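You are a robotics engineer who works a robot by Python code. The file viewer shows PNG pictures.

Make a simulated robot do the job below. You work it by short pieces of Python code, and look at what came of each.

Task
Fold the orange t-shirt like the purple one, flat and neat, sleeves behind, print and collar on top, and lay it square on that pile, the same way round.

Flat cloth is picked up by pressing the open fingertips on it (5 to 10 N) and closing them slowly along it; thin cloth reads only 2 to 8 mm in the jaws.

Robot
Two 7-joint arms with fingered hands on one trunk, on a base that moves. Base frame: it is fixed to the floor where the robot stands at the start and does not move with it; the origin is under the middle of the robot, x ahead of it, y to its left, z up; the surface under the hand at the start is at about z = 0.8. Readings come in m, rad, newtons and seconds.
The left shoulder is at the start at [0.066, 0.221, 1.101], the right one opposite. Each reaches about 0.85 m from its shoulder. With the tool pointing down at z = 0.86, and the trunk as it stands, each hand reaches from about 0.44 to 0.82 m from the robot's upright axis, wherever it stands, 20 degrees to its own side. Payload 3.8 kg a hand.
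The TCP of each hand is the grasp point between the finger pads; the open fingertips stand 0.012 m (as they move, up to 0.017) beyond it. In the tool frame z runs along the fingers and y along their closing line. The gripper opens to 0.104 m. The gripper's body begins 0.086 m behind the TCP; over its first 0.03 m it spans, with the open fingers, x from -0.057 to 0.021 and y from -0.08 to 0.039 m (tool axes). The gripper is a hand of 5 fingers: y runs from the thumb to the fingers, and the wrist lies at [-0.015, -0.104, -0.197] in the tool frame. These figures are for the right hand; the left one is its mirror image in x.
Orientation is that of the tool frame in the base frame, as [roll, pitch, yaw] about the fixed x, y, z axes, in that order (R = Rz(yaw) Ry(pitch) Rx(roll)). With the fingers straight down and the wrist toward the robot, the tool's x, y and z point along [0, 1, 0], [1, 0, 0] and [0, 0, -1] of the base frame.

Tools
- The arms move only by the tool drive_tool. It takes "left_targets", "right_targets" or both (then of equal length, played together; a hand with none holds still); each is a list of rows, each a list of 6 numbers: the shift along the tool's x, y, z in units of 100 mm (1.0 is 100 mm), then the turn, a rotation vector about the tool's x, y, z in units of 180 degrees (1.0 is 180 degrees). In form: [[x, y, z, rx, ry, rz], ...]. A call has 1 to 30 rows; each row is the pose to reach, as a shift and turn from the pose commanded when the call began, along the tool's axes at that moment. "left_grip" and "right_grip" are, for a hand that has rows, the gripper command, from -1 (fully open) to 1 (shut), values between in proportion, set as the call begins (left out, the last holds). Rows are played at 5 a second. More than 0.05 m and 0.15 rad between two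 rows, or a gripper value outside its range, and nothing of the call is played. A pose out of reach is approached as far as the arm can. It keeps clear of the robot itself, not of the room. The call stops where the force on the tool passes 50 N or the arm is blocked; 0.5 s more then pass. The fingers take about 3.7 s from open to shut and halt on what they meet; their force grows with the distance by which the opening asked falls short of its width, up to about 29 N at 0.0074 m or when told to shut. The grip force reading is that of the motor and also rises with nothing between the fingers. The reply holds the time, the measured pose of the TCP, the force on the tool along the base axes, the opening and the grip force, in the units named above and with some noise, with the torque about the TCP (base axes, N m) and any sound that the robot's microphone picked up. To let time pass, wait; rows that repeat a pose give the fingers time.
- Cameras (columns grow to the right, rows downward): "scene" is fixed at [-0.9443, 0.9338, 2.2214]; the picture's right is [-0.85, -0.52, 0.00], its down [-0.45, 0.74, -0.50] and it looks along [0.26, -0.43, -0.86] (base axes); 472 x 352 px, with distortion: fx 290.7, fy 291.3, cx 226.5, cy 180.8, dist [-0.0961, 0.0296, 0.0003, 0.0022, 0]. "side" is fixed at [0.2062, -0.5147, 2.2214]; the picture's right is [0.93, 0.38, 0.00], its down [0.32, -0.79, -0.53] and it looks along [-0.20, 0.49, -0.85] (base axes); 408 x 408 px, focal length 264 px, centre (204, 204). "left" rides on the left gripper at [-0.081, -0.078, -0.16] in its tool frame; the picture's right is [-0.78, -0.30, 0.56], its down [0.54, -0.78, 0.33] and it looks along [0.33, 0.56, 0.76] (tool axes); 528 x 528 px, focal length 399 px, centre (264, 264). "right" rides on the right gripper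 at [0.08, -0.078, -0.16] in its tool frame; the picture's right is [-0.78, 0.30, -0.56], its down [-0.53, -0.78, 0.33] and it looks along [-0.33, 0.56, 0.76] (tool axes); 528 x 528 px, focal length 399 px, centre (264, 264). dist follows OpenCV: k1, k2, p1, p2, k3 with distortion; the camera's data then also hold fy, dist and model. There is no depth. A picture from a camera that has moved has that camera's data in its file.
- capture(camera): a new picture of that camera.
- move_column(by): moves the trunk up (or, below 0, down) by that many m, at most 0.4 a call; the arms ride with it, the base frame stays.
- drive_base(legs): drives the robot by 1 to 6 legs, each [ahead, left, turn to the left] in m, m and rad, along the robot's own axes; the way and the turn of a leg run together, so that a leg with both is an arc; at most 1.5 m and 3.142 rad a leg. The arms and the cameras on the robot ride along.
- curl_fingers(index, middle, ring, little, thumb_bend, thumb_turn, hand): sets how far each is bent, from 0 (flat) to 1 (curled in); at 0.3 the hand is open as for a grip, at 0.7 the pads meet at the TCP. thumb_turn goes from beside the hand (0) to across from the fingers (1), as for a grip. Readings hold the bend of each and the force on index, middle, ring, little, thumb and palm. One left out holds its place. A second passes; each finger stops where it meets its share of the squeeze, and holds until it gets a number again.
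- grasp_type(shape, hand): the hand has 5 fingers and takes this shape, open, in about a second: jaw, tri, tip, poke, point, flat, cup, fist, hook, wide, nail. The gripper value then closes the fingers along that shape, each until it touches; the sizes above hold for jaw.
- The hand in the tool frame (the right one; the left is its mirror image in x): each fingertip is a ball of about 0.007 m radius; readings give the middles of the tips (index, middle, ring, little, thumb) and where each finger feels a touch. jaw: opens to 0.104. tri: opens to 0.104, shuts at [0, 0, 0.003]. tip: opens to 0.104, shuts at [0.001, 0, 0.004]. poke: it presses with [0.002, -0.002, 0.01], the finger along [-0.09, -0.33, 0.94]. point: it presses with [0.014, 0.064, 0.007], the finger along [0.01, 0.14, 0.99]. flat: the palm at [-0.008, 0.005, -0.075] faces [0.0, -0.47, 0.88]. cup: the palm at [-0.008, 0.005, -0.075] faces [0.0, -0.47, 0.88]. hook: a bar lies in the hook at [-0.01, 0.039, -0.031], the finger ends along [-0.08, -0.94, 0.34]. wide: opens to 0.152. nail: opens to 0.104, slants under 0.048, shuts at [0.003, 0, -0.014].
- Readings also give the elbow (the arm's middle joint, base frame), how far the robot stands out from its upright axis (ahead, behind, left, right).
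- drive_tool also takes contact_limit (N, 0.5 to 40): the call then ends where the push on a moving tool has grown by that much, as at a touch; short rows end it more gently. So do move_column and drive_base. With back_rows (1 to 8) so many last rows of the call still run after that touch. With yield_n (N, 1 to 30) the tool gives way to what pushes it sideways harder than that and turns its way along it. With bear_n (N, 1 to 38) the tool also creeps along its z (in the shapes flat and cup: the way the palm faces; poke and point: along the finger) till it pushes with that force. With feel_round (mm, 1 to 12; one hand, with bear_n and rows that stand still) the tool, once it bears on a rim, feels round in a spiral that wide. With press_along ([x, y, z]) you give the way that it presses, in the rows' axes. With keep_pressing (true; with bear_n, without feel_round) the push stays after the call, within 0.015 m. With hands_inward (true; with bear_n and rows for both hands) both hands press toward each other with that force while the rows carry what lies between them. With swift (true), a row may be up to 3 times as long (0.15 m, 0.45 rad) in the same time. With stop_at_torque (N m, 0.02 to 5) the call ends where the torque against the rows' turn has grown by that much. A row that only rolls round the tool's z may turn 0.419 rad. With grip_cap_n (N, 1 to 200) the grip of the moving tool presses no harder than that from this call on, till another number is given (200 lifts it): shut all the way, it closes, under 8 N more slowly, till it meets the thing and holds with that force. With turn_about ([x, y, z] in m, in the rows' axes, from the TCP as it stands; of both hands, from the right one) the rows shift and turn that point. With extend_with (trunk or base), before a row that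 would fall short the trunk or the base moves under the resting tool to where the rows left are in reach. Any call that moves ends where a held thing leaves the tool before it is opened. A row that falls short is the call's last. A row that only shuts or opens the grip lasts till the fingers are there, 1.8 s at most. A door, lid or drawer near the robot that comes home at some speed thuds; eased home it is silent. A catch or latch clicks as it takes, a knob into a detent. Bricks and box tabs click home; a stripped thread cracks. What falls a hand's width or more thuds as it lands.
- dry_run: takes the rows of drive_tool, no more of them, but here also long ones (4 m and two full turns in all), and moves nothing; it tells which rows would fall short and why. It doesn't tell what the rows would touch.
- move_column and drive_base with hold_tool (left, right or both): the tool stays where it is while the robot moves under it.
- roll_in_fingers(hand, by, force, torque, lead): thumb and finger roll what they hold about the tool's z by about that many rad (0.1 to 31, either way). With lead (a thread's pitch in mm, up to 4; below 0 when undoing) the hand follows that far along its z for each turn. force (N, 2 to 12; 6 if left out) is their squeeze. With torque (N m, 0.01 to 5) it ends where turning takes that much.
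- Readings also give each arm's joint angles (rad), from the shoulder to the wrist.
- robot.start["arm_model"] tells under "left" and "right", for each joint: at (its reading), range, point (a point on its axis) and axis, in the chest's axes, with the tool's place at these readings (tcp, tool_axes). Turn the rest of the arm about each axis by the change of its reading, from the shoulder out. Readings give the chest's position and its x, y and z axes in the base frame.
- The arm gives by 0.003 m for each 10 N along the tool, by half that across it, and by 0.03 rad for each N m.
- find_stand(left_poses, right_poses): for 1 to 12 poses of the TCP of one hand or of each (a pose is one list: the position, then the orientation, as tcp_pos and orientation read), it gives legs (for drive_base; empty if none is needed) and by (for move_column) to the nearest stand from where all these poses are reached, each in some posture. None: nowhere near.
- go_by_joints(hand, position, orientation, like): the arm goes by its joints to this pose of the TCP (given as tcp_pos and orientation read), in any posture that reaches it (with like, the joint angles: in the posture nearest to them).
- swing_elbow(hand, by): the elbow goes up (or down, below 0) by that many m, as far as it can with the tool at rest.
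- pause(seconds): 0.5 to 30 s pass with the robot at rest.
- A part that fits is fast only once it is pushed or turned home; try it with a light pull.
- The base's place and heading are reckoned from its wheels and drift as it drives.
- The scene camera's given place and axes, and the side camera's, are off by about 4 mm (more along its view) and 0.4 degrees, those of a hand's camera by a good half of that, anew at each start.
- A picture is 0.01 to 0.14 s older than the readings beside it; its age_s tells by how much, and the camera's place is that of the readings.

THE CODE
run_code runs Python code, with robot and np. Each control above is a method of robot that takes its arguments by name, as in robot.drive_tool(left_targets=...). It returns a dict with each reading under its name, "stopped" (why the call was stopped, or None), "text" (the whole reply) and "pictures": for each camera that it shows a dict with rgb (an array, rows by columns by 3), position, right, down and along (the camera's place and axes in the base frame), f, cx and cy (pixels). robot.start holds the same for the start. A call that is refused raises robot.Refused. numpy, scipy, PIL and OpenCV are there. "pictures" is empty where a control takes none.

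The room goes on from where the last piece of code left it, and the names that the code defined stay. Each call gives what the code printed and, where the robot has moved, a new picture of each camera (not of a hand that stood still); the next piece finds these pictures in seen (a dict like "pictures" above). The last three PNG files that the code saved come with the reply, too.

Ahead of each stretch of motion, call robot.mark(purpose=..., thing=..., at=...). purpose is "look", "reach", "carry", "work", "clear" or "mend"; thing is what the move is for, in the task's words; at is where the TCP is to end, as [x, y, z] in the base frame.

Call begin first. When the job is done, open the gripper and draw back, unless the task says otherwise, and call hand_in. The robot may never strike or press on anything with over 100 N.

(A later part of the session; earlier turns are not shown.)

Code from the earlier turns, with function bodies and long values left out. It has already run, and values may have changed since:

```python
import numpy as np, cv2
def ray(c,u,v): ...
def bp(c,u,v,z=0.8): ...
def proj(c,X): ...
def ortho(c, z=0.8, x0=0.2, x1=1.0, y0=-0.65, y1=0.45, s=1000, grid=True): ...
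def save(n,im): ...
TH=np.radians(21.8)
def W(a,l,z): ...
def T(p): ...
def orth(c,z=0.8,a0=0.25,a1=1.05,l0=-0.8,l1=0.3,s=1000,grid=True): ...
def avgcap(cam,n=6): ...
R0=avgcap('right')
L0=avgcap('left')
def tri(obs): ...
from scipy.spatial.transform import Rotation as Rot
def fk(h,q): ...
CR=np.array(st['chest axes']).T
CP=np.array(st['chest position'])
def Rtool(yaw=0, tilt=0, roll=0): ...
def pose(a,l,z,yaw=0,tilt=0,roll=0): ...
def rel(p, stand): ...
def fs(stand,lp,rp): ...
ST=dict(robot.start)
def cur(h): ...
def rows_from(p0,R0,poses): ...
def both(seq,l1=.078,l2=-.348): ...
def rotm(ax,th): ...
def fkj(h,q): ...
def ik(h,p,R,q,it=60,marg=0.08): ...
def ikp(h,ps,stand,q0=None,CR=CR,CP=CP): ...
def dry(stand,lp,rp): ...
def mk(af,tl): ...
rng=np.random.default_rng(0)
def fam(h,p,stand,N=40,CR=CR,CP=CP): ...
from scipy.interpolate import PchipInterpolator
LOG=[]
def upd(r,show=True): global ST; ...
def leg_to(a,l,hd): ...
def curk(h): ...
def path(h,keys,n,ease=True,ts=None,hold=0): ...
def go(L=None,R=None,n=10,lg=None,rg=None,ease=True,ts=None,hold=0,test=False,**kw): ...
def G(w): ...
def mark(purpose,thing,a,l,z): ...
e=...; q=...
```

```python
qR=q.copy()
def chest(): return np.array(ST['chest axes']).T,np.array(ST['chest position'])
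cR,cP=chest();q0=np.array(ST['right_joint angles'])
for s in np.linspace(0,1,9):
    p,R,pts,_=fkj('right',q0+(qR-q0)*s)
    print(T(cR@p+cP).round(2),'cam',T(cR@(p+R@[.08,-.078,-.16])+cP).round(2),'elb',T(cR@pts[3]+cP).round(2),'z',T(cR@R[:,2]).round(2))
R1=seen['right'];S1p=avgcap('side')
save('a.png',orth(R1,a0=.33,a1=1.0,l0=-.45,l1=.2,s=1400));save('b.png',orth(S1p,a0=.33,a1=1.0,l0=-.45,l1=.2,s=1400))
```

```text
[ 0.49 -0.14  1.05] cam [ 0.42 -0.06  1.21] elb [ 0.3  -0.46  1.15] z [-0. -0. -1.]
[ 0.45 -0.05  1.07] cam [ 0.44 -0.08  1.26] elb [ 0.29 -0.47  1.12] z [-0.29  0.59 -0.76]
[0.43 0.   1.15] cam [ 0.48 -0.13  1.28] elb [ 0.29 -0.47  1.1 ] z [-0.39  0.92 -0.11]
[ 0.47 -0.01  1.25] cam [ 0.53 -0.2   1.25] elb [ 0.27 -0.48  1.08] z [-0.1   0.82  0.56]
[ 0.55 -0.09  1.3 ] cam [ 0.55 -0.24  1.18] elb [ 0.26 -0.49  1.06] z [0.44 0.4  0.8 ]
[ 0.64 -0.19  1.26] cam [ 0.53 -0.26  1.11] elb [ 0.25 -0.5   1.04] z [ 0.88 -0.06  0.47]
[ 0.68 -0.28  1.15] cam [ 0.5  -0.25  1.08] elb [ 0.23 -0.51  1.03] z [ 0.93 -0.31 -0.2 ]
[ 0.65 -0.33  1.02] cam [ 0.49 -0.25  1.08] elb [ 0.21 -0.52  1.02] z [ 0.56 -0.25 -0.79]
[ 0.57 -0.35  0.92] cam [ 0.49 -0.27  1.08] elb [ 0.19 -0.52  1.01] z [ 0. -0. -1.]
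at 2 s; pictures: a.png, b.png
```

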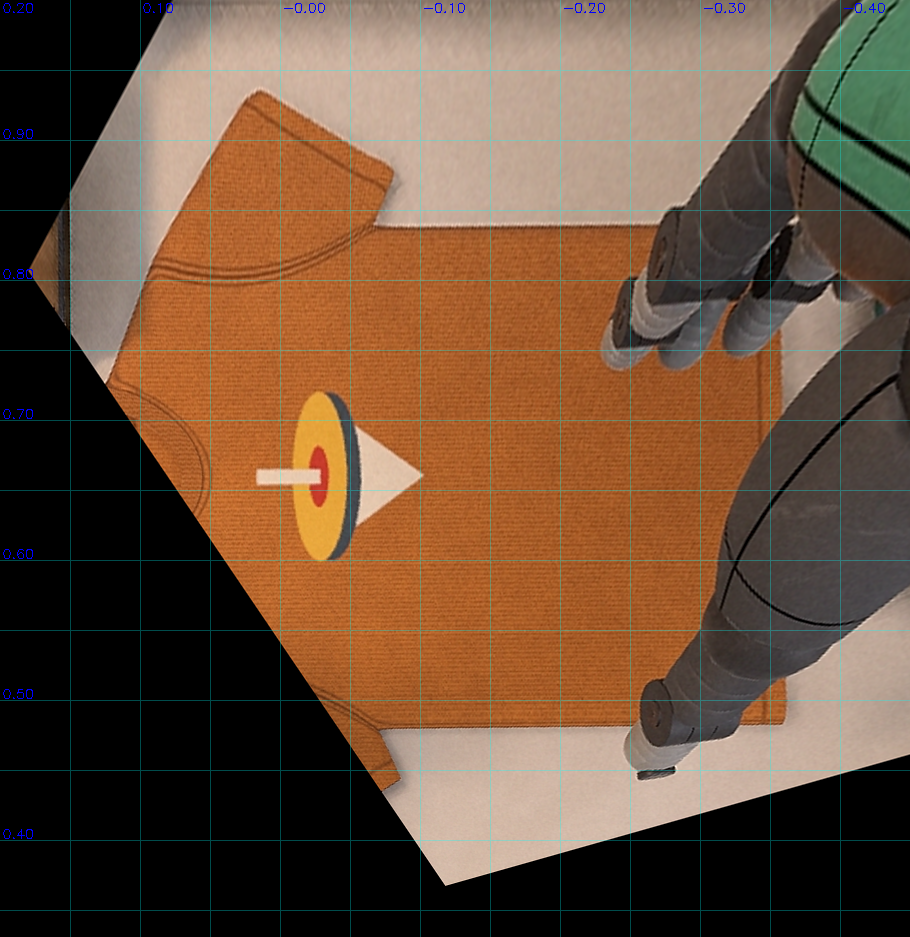

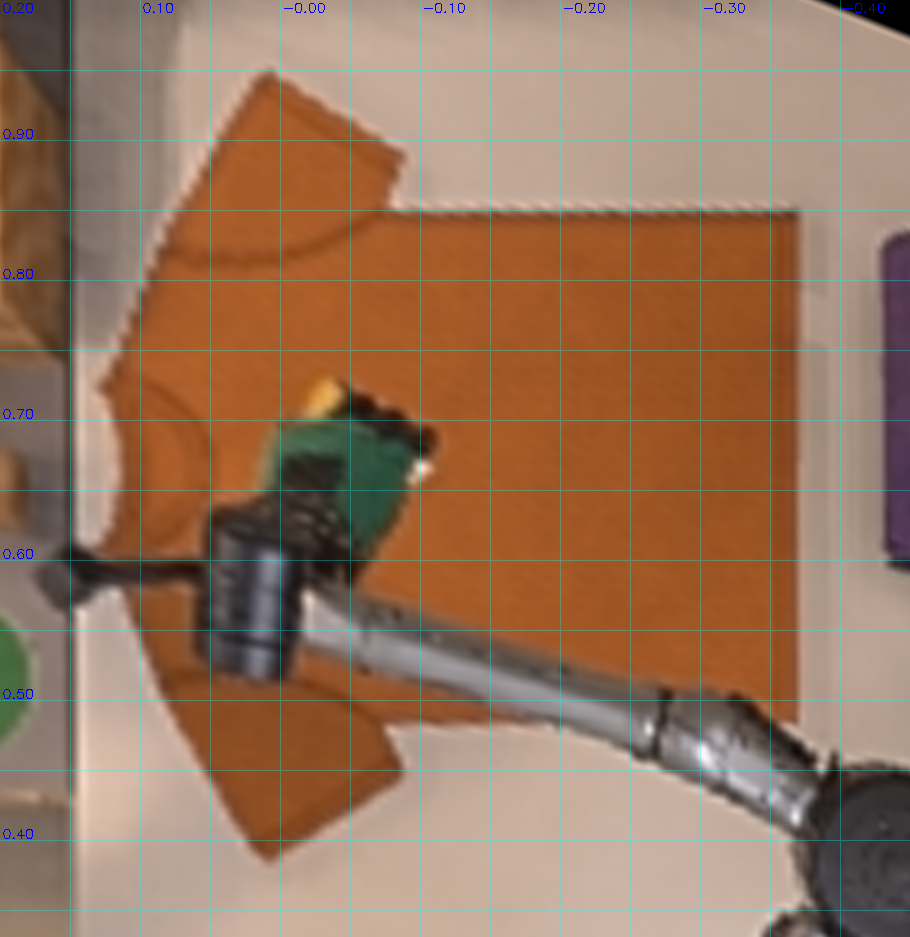

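```python
p=pose(.568,-.345,.92)
mark('reach','orange t-shirt',.568,-.345,.92)
try:
    upd(robot.go_by_joints(hand='right',position=[float(x) for x in p[:3]],orientation=[float(x) for x in p[3:]],like=[float(x) for x in qR]))
except robot.Refused as e: print('refused',e)
```

```text
t 6.0 stopped None
  left tcp [0.4981 0.325  1.0128] F [-0.1, 0.0, 0.0] open 0.1038 gf 0.0 elb [0.16 0.43 1.  ] q [ 0.66  1.11  0.1   2.04  1.12 -1.69  0.37] ff [0.1, 0.1, 0.1, 0.0, 0.0, 0.0]
  right tcp [ 0.5676 -0.3458  0.9196] F [0.0, 0.0, -0.1] open 0.1038 gf 0.0 elb [ 0.2  -0.52  1.01] q [ 0.96  1.08 -0.56  1.94  0.96 -1.39  0.6 ] ff [0.0, 0.0, 0.0, 0.0, 0.0, 0.0]
  base [ 0.007 -0.048] 0.4 chest [ 0.035 -0.05   1.108]
at 6 s; pictures: scene, right, side
```

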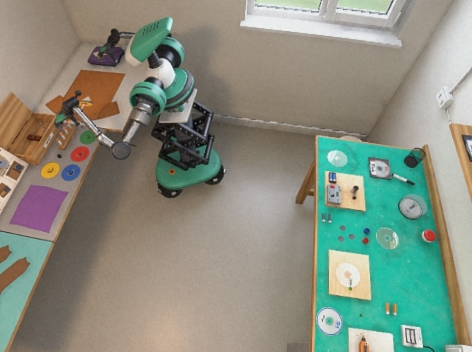

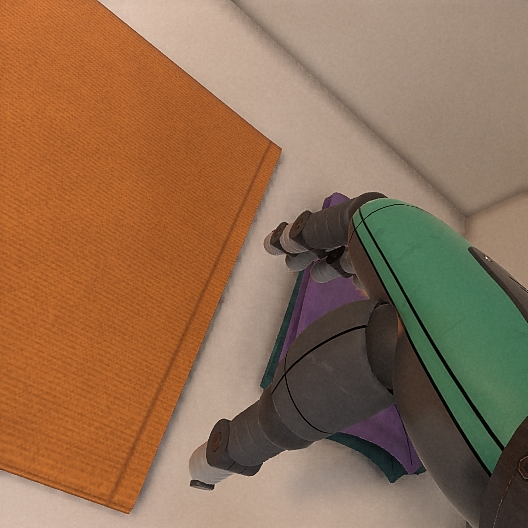

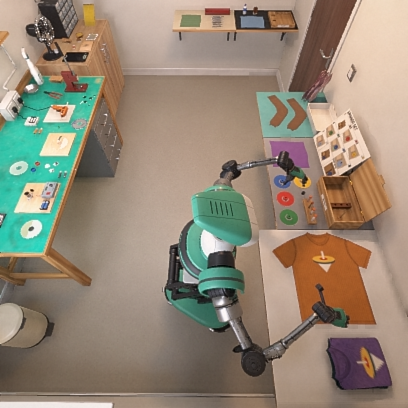

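```python
R2=seen['right']
for uv in [(281,149),(132,514)]: print([T(bp(R2,*uv,z)).round(4) for z in (.8,.79)])
print(tri([(R2,132,514),(R0,206,331),(R1,281,478)])[1],T(tri([(R2,132,514),(R0,206,331),(R1,281,478)])[0]))
print(T(tri([(R2,281,149),(R0,216,95)])[0]))
mark('reach','orange t-shirt',.566,.078,.85)
go(L=[(.545,.13,.95),(.566,.078,.85)],R=[(.567,-.345,.89),(.566,-.345,.85)],n=11,lg=G(.05),rg=G(.05))
```

```text
[array([ 0.8341, -0.3585,  0.8   ]), array([ 0.8465, -0.3619,  0.79  ])]
[array([ 0.4818, -0.3643,  0.8   ]), array([ 0.4816, -0.3679,  0.79  ])]
[array([-0.4, -4.9]), array([0.1, 0.2]), array([0.6, 2.3])] [ 0.48397763 -0.36462002  0.79483409]
[ 0.86465591 -0.3672286   0.77733403]
t 9.4 stopped None
  left tcp [0.5658 0.0787 0.8507] F [-0.2, -0.2, 0.0] open 0.049 gf 0.0 elb [0.26 0.32 0.93] q [ 0.91  0.61 -0.73  1.95  0.49 -1.57  0.8 ] ff [0.1, 0.0, 0.0, 0.0, 0.0, 0.0]
  right tcp [ 0.566  -0.3442  0.8505] F [0.2, 0.0, -0.2] open 0.049 gf 0.1 elb [ 0.18 -0.52  0.99] q [ 0.82  1.09 -0.61  1.94  0.85 -1.24  0.64] ff [0.0, 0.0, 0.1, 0.0, 0.1, 0.0]
  base [ 0.007 -0.048] 0.4 chest [ 0.035 -0.05   1.108]
at 9 s; pictures: scene, right, left, side
```

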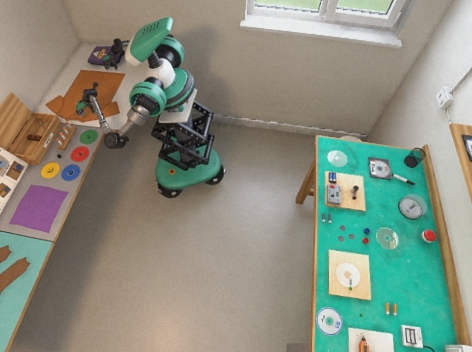

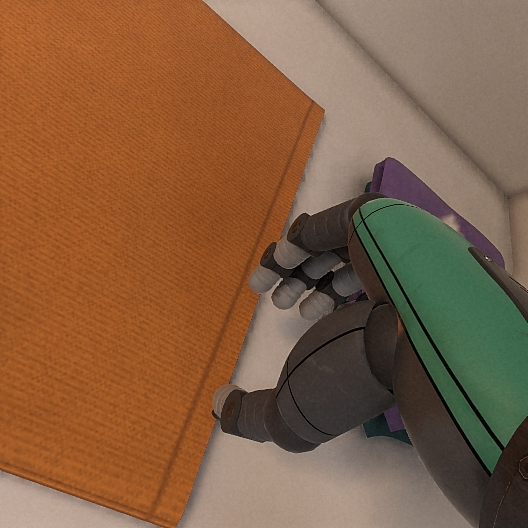

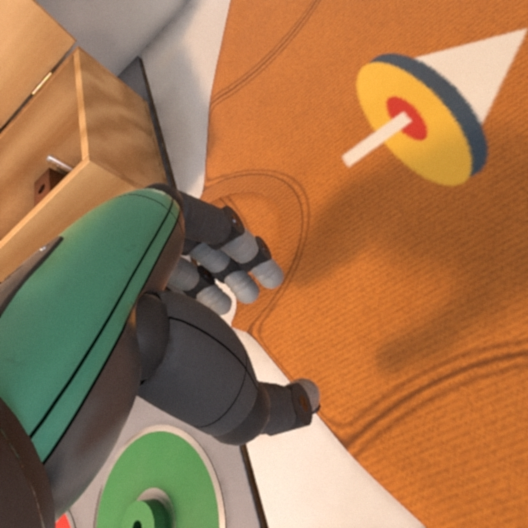

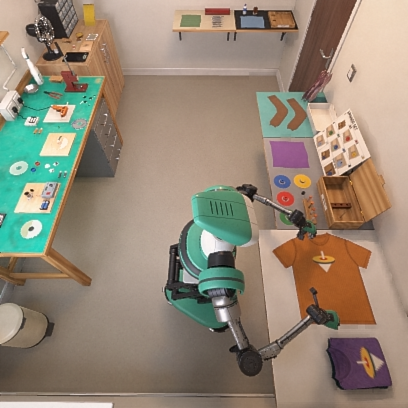

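```python
def tips(h):
    p,R=cur(h);return np.array([T(p+R.apply(t)) for t in ST[h+'_fingertips']])
def view(c,z,a0,a1,l0,l1,s,hands=(),pts=()):
    im=orth(c,z=z,a0=a0,a1=a1,l0=l0,l1=l1,s=s)
    P_=[t for h in hands for t in tips(h)]+list(pts)
    for t in P_: cv2.circle(im,(int((l1-t[1])*s),int((a1-t[0])*s)),int(.007*s),(0,255,0),1)
    return im
L3=seen['left'];R3=seen['right']
print(tips('left').round(4),tips('right').round(4))
save('a.png',view(L3,.8,.42,.85,-.15,.2,2200,['left']));save('b.png',view(R3,.8,.42,.88,-.45,-.15,2200,['right']))
for z in(.8,.795,.79): print(z,T(bp(R3,325,111,z)).round(4),T(bp(R3,177,528,z)).round(4),T(bp(L3,345,162,z)).round(4),T(bp(L3,526,29,z)).round(4))
print(T(tri([(L3,345,162),(L0,444,204)])[0]))
```

```text
[[0.5983 0.0727 0.8466]
 [0.5977 0.0897 0.8465]
 [0.5992 0.1057 0.851 ]
 [0.6012 0.1208 0.8629]
 [0.5341 0.0792 0.8476]] [[ 0.5985 -0.3378  0.8462]
 [ 0.5976 -0.3548  0.8464]
 [ 0.5995 -0.3711  0.8506]
 [ 0.6008 -0.3863  0.8623]
 [ 0.5339 -0.3435  0.8481]]
0.8 [ 0.8308 -0.3591  0.8   ] [ 0.4827 -0.3625  0.8   ] [0.6729 0.0073 0.8   ] [ 0.672  -0.1141  0.8   ]
0.795 [ 0.8389 -0.3614  0.795 ] [ 0.4826 -0.3649  0.795 ] [0.6773 0.0075 0.795 ] [ 0.6763 -0.1168  0.795 ]
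0.79 [ 0.8471 -0.3637  0.79  ] [ 0.4825 -0.3673  0.79  ] [0.6817 0.0077 0.79  ] [ 0.6807 -0.1195  0.79  ]
[0.67292005 0.00753258 0.79960055]
at 9 s; pictures: a.png, b.png
```

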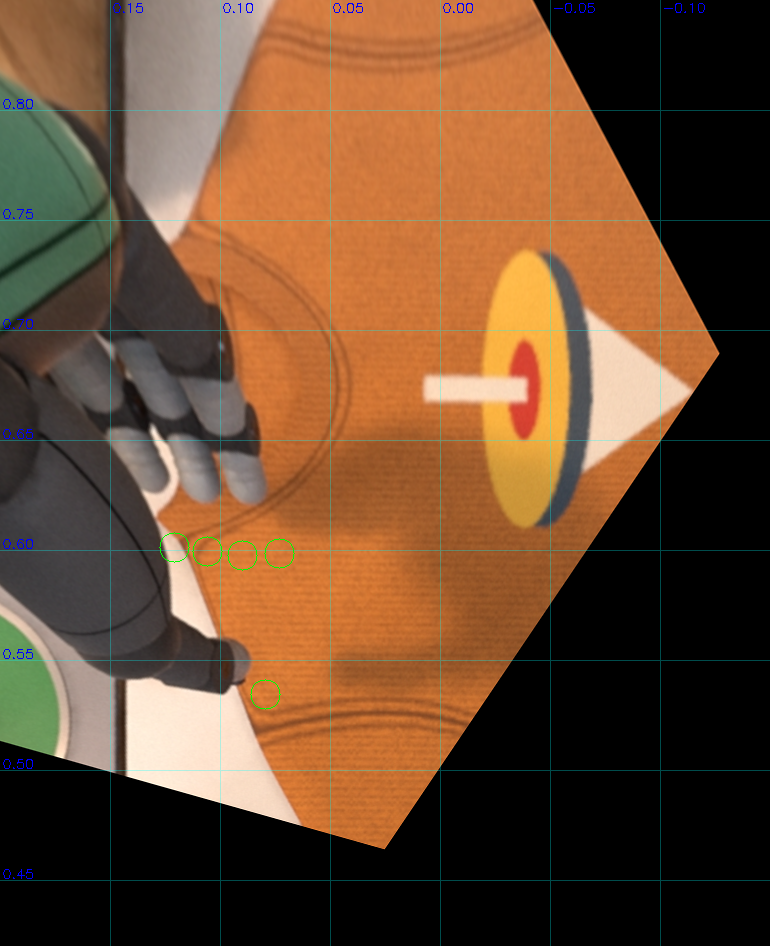

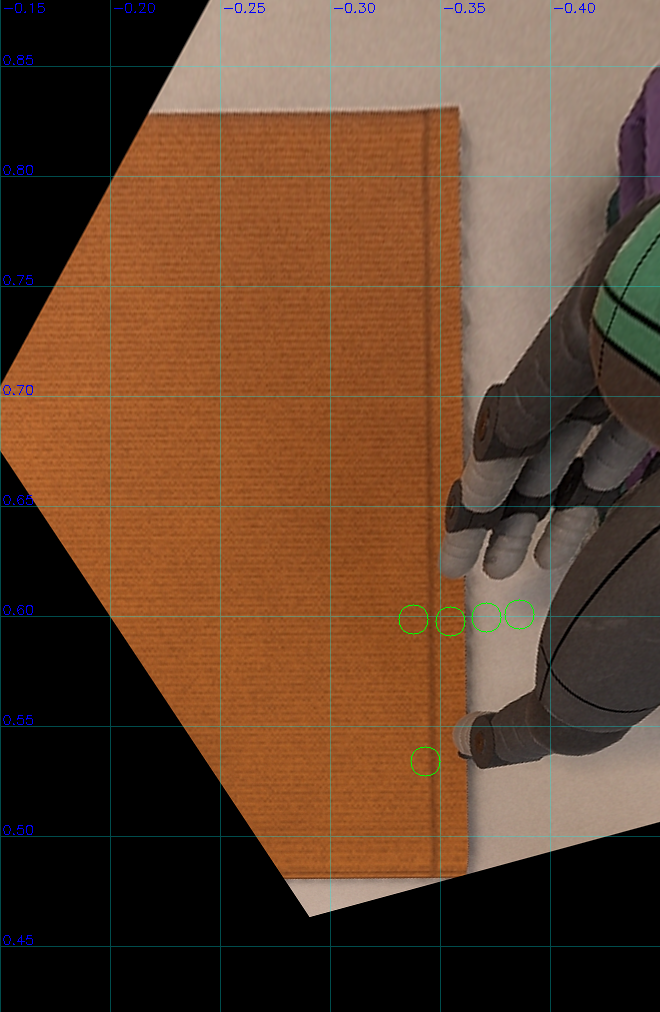

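```python
def tipov(h,c,box,k=5):
    p,R=cur(h);im=cv2.resize(c['rgb'][box[1]:box[3],box[0]:box[2]],None,fx=k,fy=k,interpolation=cv2.INTER_CUBIC)
    for t in ST[h+'_fingertips']:
        X=p+R.apply(t);u,v=proj(c,X);d=(X-c['position'])@c['along']
        cv2.circle(im,(int((u-box[0])*k),int((v-box[1])*k)),int(.007/d*c['f']*k),(0,255,0),1)
    return im
save('a.png',tipov('left',avgcap('left',3),(170,230,340,440),4));save('b.png',tipov('right',avgcap('right',3),(190,230,360,440),4))
```

```text
at 9 s; pictures: a.png, b.png
```

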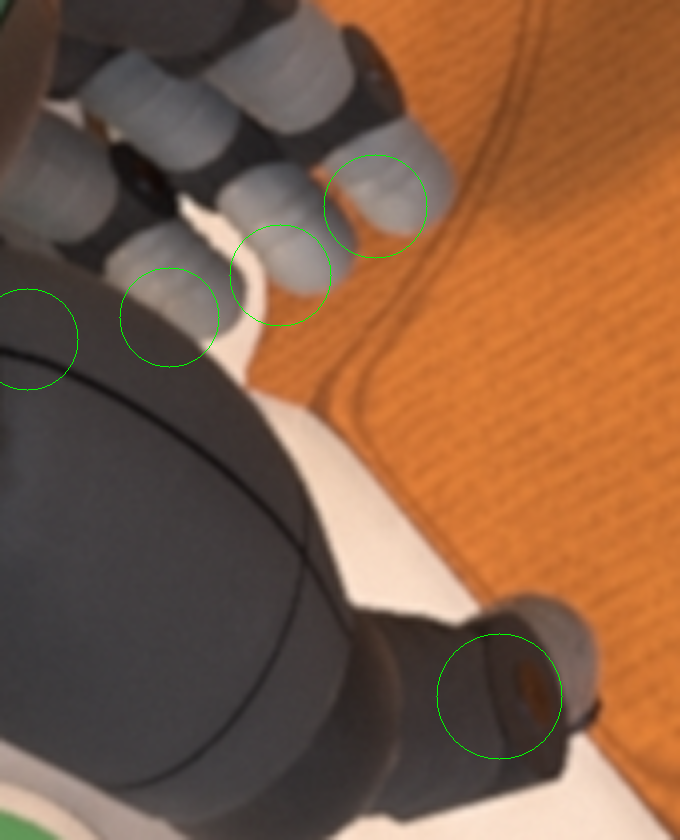

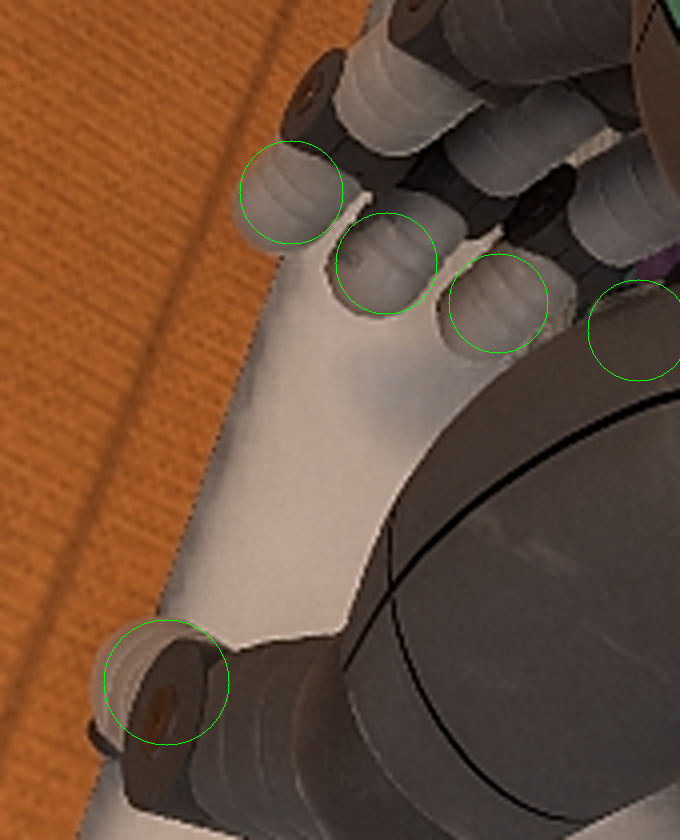

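```python
COR={'left':(6.5,-7.5),'right':(-1.5,1.5)}
def fix(c,h):
    c=dict(c);du,dv=COR[h];c['position']=np.array(c['position'])-(du*np.array(c['right'])+dv*np.array(c['down']))*0.215/399;return c
Z6=[[0.0]*6]
mark('reach','orange t-shirt',.571,.079,.812)
go(L=[(.571,.079,.82)],R=[(.567,-.342,.82)],n=3)
upd(robot.drive_tool(left_targets=Z6*6,right_targets=Z6*6,bear_n=7))
```

```text
t 10.5 stopped None
  left tcp [0.571  0.0785 0.8203] F [-0.1, -0.2, 0.0] open 0.049 gf 0.0 elb [0.25 0.32 0.92] q [ 0.87  0.6  -0.76  1.91  0.44 -1.5   0.81] ff [0.0, 0.0, 0.0, 0.1, 0.0, 0.0]
  right tcp [ 0.5671 -0.3419  0.8198] F [0.1, 0.2, -0.5] open 0.049 gf 0.0 elb [ 0.18 -0.52  0.98] q [ 0.77  1.07 -0.63  1.91  0.8  -1.18  0.65] ff [0.0, 0.0, 0.0, 0.0, 0.0, 0.0]
  base [ 0.007 -0.048] 0.4 chest [ 0.035 -0.05   1.108]
t 12.0 stopped None
  left tcp [0.5713 0.0785 0.8133] F [0.6, -0.3, 6.5] open 0.0496 gf 0.0 elb [0.25 0.32 0.91] q [ 0.86  0.6  -0.76  1.9   0.42 -1.47  0.81] ff [0.0, 0.0, 0.0, 0.0, 0.0, 0.0]
  right tcp [ 0.5673 -0.3427  0.8087] F [0.0, 0.1, 6.8] open 0.0499 gf 0.1 elb [ 0.18 -0.52  0.98] q [ 0.75  1.06 -0.64  1.9   0.78 -1.16  0.65] ff [0.0, 0.0, 0.0, 0.0, 0.0, 0.1]
  base [ 0.007 -0.048] 0.4 chest [ 0.033 -0.05   1.109]
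at 12 s; pictures: scene, right, left, side
```

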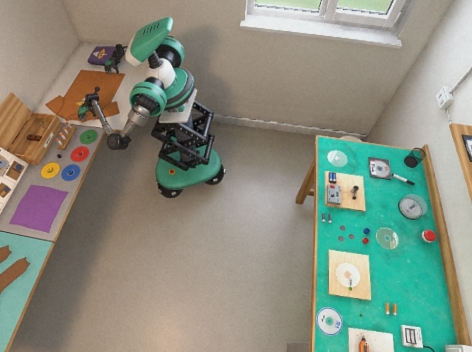

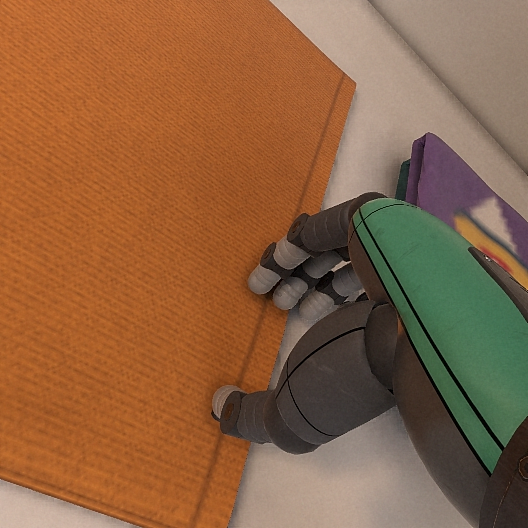

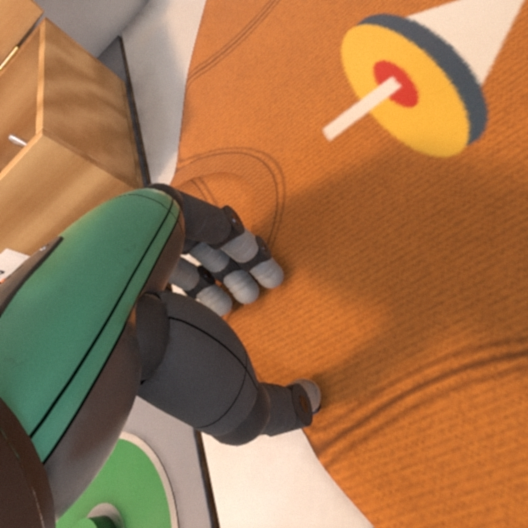

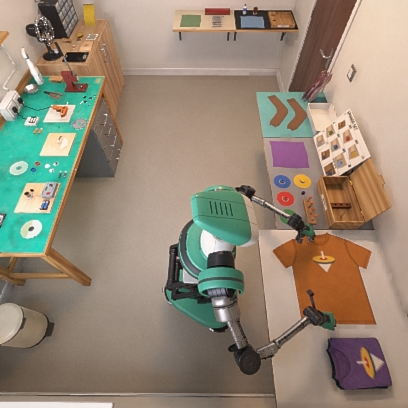

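```python
print(T(ST['left_moment']),T(ST['right_moment']))
mark('work','orange t-shirt',.571,.079,.812)
upd(robot.drive_tool(left_targets=Z6*11,right_targets=Z6*11,left_grip=1,right_grip=1,bear_n=7))
print(T(ST['left_moment']),T(ST['right_moment']))
```

```text
[ 0.06685416 -0.15598244  0.01      ] [-0.02042987  0.13741405  0.01      ]
t 17.4 stopped None
  left tcp [0.5706 0.0782 0.8137] F [-0.3, -1.1, 6.7] open 0.0 gf 28.9 elb [0.25 0.32 0.92] q [ 0.86  0.6  -0.76  1.9   0.43 -1.48  0.81] ff [0.0, 0.1, 0.1, 0.1, 0.1, 0.1]
  right tcp [ 0.5671 -0.3418  0.809 ] F [-1.1, -0.8, 7.9] open 0.0 gf 28.5 elb [ 0.18 -0.52  0.98] q [ 0.75  1.06 -0.64  1.9   0.78 -1.16  0.65] ff [0.0, 0.0, 0.1, 0.0, 0.0, 0.0]
  base [ 0.007 -0.048] 0.4 chest [ 0.033 -0.05   1.108]
[ 0.01299986 -0.04828047  0.03      ] [0.05013664 0.04456811 0.02      ]
at 17 s; pictures: scene, right, left, side
```

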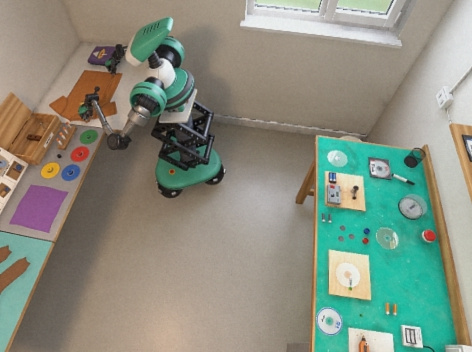

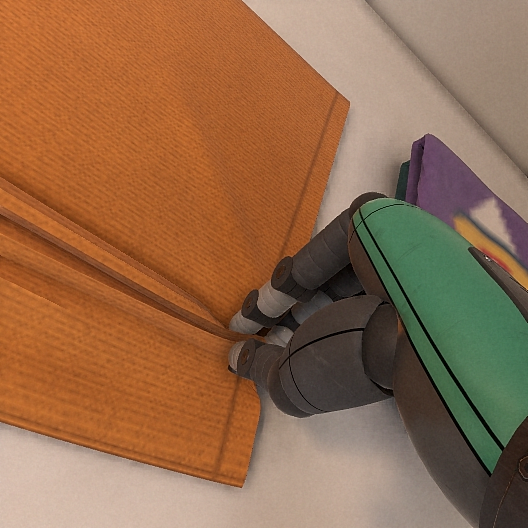

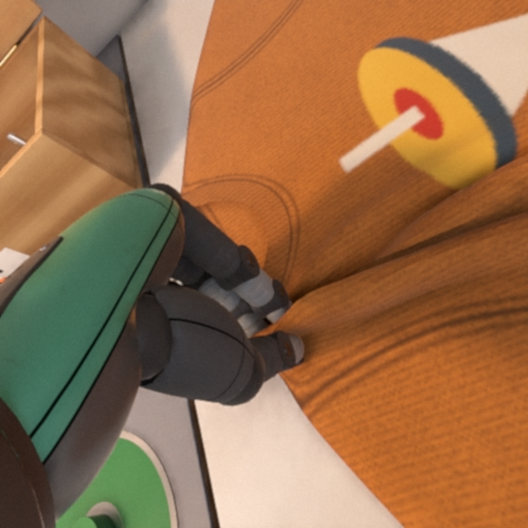

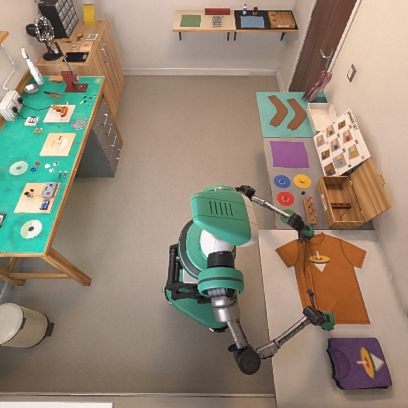

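```python
def crop(c,box,k=4): return cv2.resize(c['rgb'][box[1]:box[3],box[0]:box[2]],None,fx=k,fy=k,interpolation=cv2.INTER_CUBIC)
L4=avgcap('left',3);R4=avgcap('right',3)
save('a.png',crop(L4,(200,200,450,430)));save('b.png',crop(R4,(80,220,330,450)))
save('c.png',orth(avgcap('side'),a0=.33,a1=1.0,l0=-.45,l1=.2,s=1400))
print(ST['left_fingertips'],ST['right_fingertips'])
```

```text
[[-0.0058, 0.0054, 0.0057], [0.0116, 0.0051, 0.0033], [0.0282, 0.0005, 0.0012], [0.0433, 0.0019, -0.012], [-0.0009, -0.0098, 0.0034]] [[0.0054, 0.0042, 0.0051], [-0.013, 0.0009, 0.0031], [-0.0272, -0.0013, 0.001], [-0.0421, 0.0021, -0.0127], [-0.0002, -0.0092, 0.0026]]
at 17 s; pictures: a.png, b.png, c.png
```

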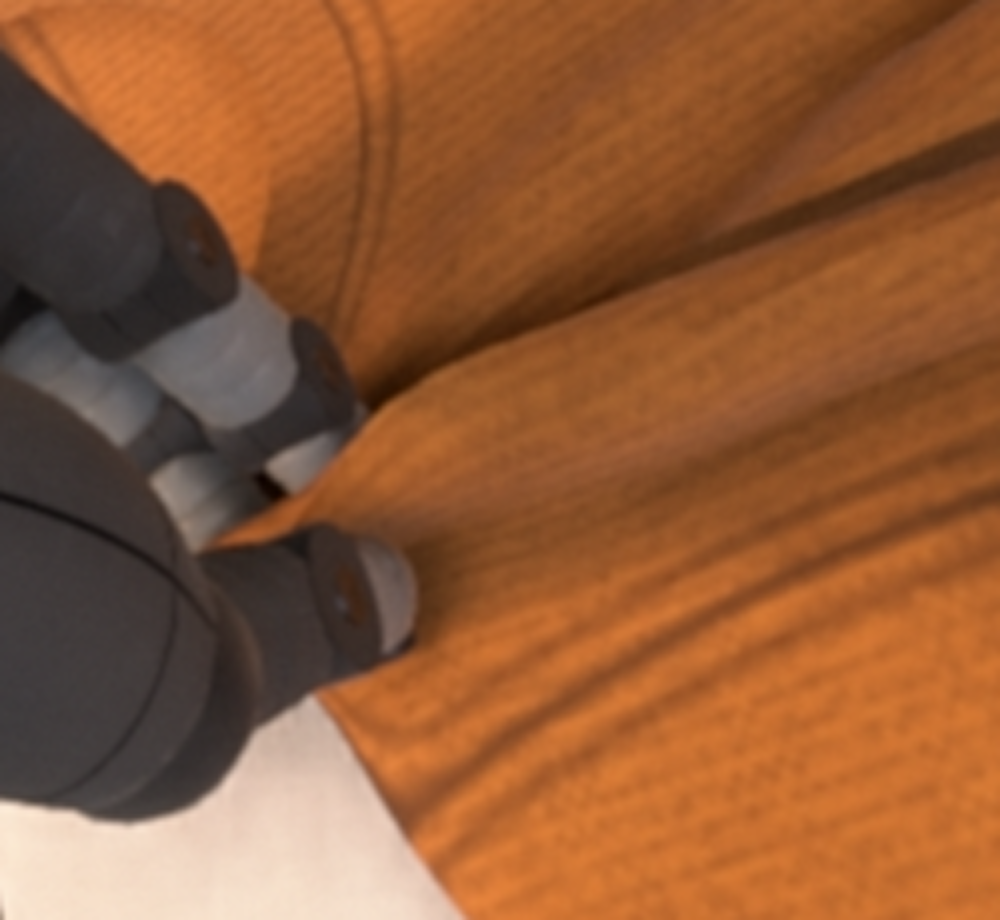

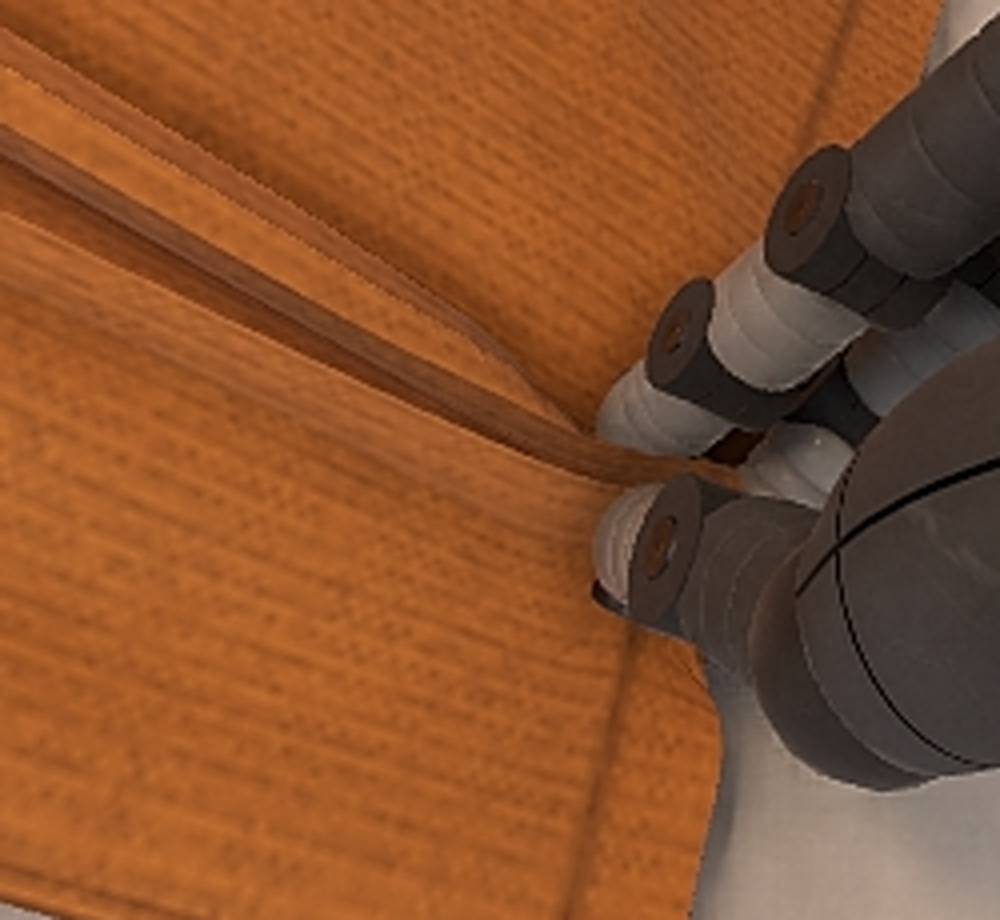

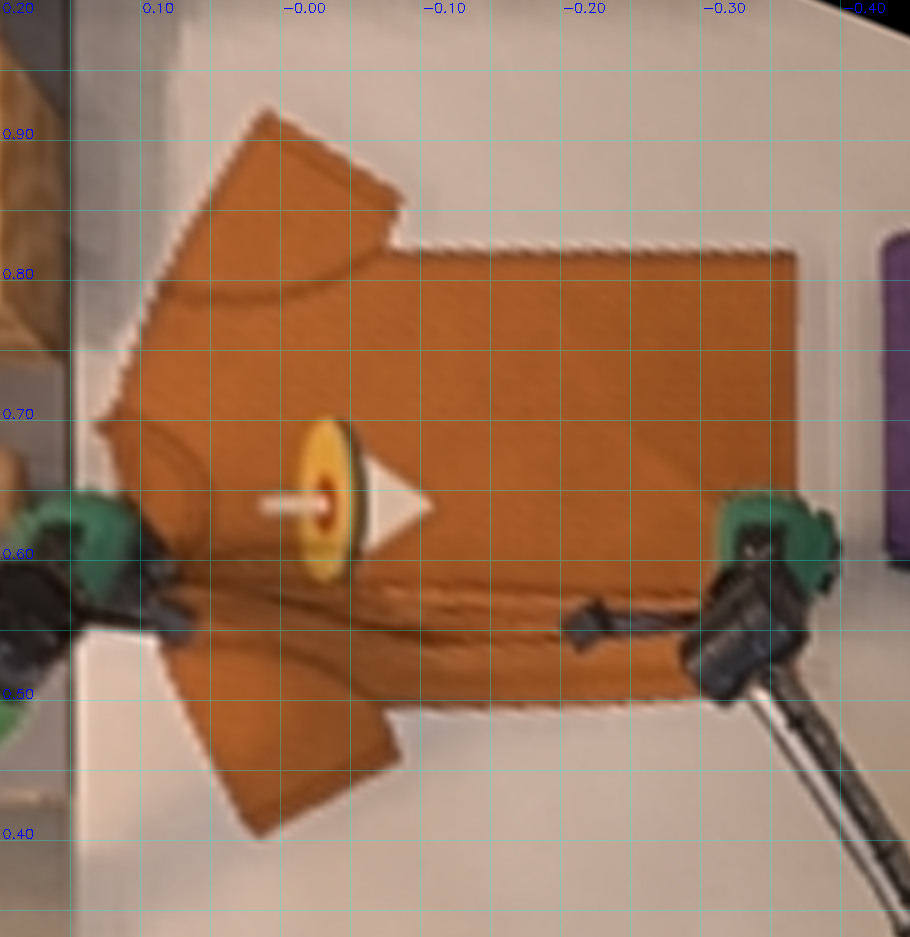

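```python
mark('work','orange t-shirt',.715,.08,1.003)
go(L=[(.585,.080,.86,0,2),(.717,.081,1.004,0,12)],R=[(.581,-.343,.856,0,2),(.713,-.344,1.0,0,12)],n=14,hold=2)
```

```text
t 21.0 stopped None
  left tcp [0.7194 0.0819 0.9981] F [0.3, -0.8, -0.4] open 0.0 gf 29.0 elb [0.34 0.26 1.01] q [ 1.36  0.37 -0.7   1.4   0.48 -1.43  0.57] ff [0.1, 0.0, 0.0, 0.0, 0.1, 0.1]
  right tcp [ 0.7137 -0.3439  0.9946] F [-0.4, 0.6, -0.3] open 0.0 gf 28.7 elb [ 0.29 -0.45  1.02] q [ 1.3   0.72 -0.63  1.42  0.76 -1.29  0.36] ff [0.0, 0.0, 0.1, 0.0, 0.1, 0.1]
  base [ 0.007 -0.048] 0.4 chest [ 0.035 -0.05   1.108]
at 21 s; pictures: scene, right, left, side
```

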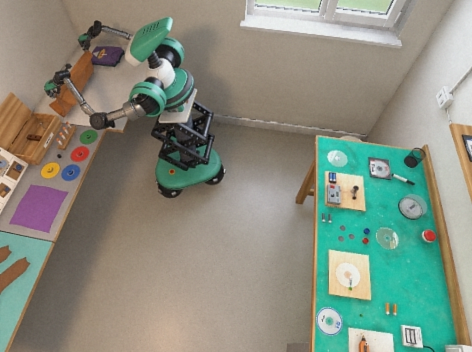

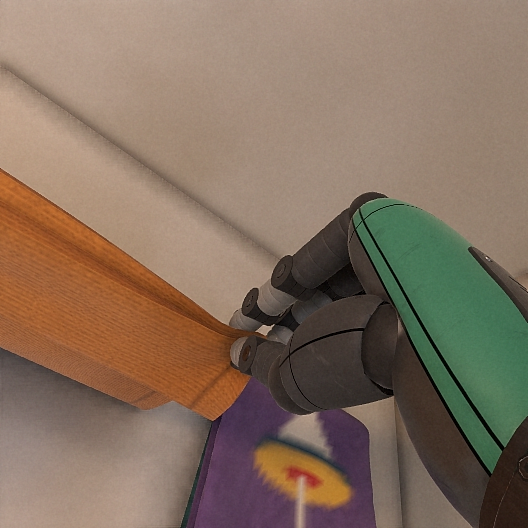

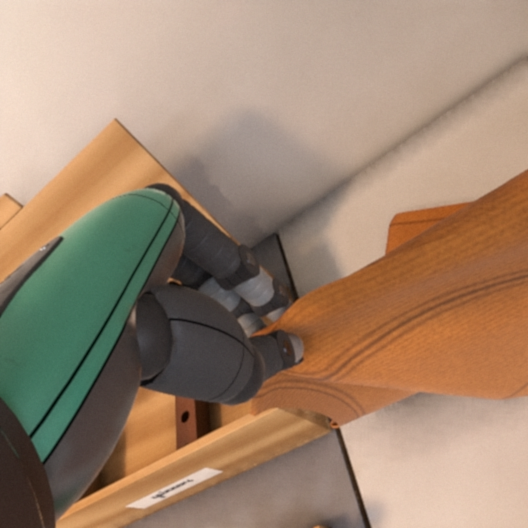

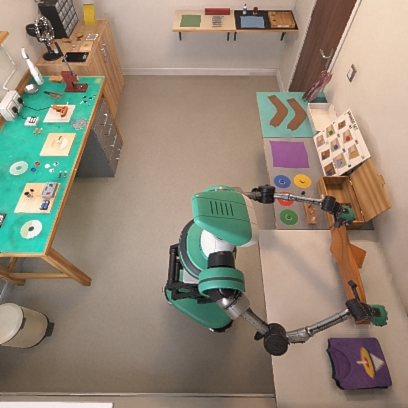

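```python
S5=avgcap('side');C5=avgcap('scene');L5=fix(avgcap('left',3),'left');R5=fix(avgcap('right',3),'right')
save('a.png',crop(S5,(290,190,408,350),7));save('b.png',crop(C5,(30,10,150,140),8))
save('c.png',orth(S5,a0=.5,a1=1.05,l0=-.45,l1=.25,s=1400))
```

```text
at 22 s; pictures: a.png, b.png, c.png
```

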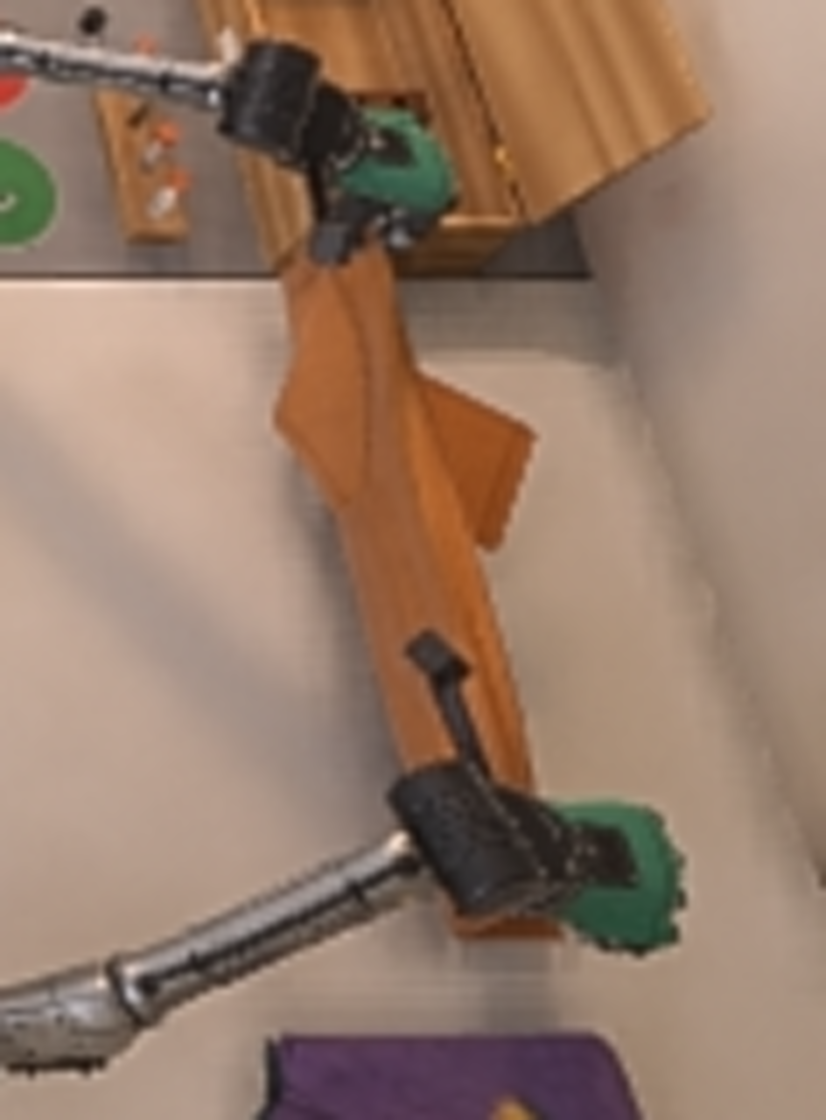

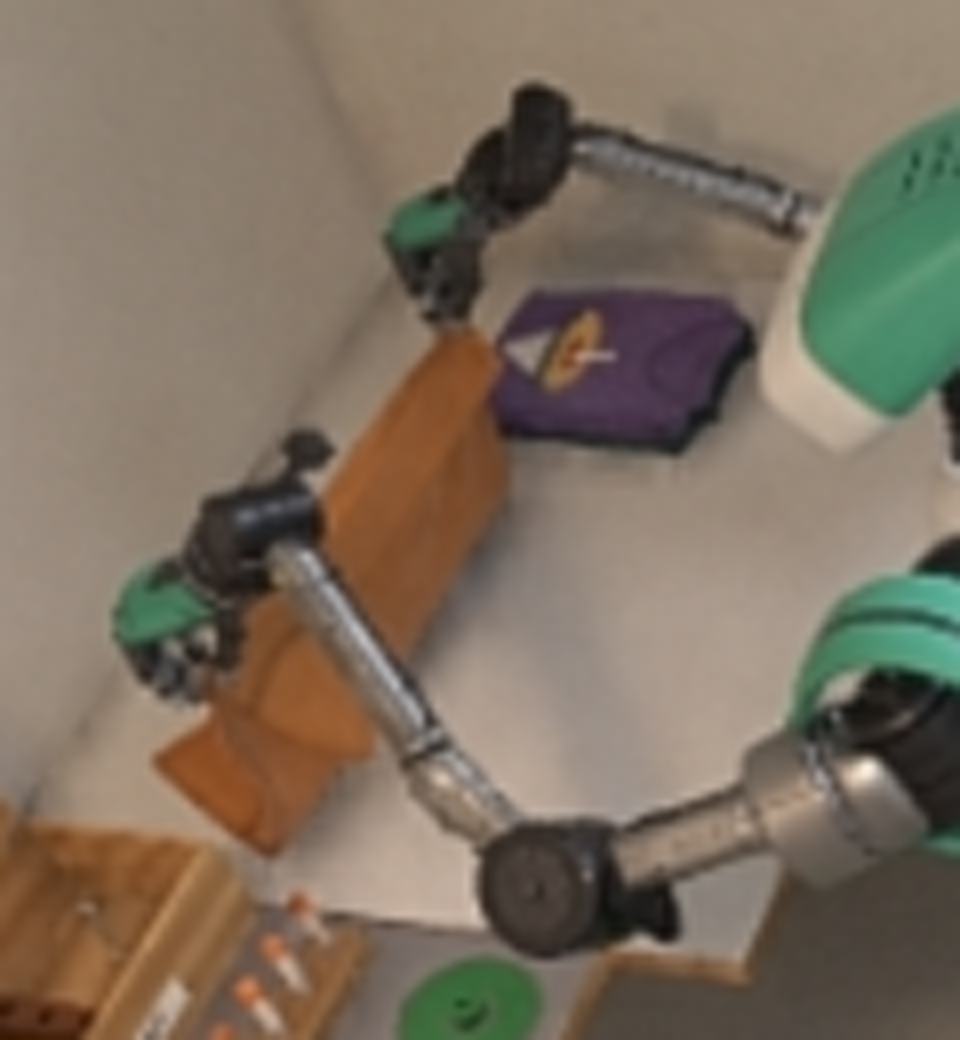

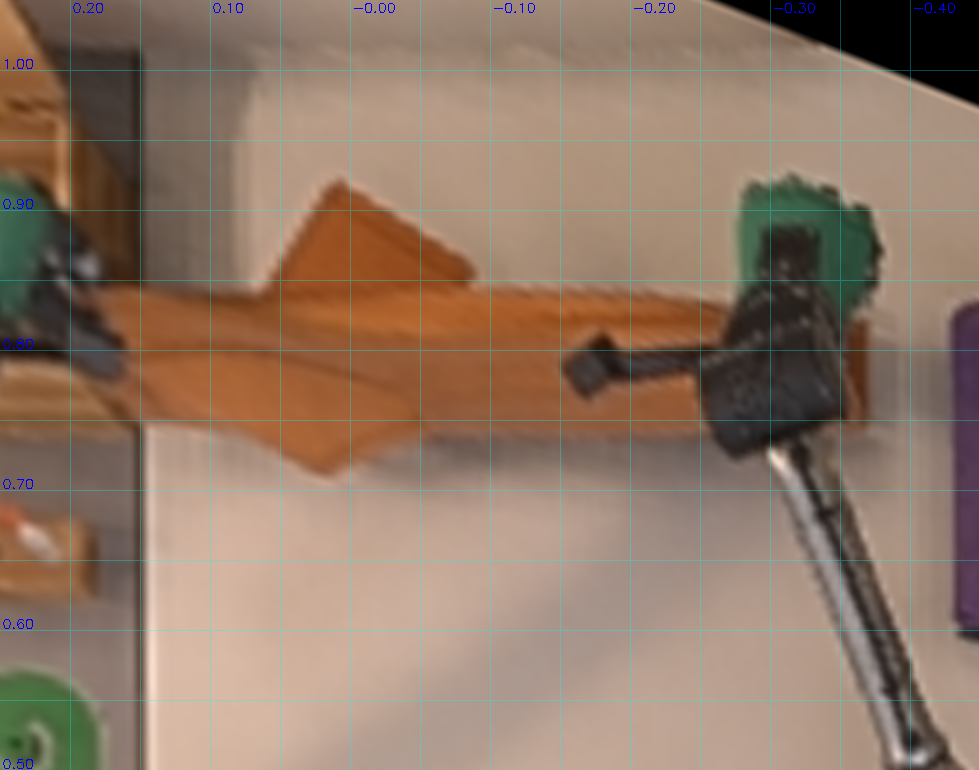

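```python
for nm,obs in {'sleeve tip S+L':[(S5,290+277/7-.43,190+418/7-.43),(L5,512,399)],'sleeve tip S+C':[(S5,290+277/7-.43,190+418/7-.43),(C5,30+372/8-.44,10+755/8-.44)],
 'hem corner':[(R5,214,420),(C5,30+500/8-.44,10+365/8-.44)],'far sleeve S+L':[(S5,290+536/7-.43,190+436/7-.43),(L5,393,214)]}.items():
    X,e=tri(obs);print(nm,T(X).round(3),e)
save('a.png',crop(L5,(230,150,528,450),3));save('b.png',crop(R5,(0,150,320,450),3))
```

```text
sleeve tip S+L [0.705 0.015 0.817] [array([-0.1, -0. ]), array([-0. , -0.6])]
sleeve tip S+C [0.696 0.005 0.845] [array([ 0.8, -0.3]), array([0.7, 0.2])]
hem corner [ 0.679 -0.341  0.978] [array([-1.5, -8.1]), array([ 0.5, -0.1])]
far sleeve S+L [0.927 0.011 0.796] [array([ 0.5, -0.4]), array([3.1, 1.4])]
at 22 s; pictures: a.png, b.png
```

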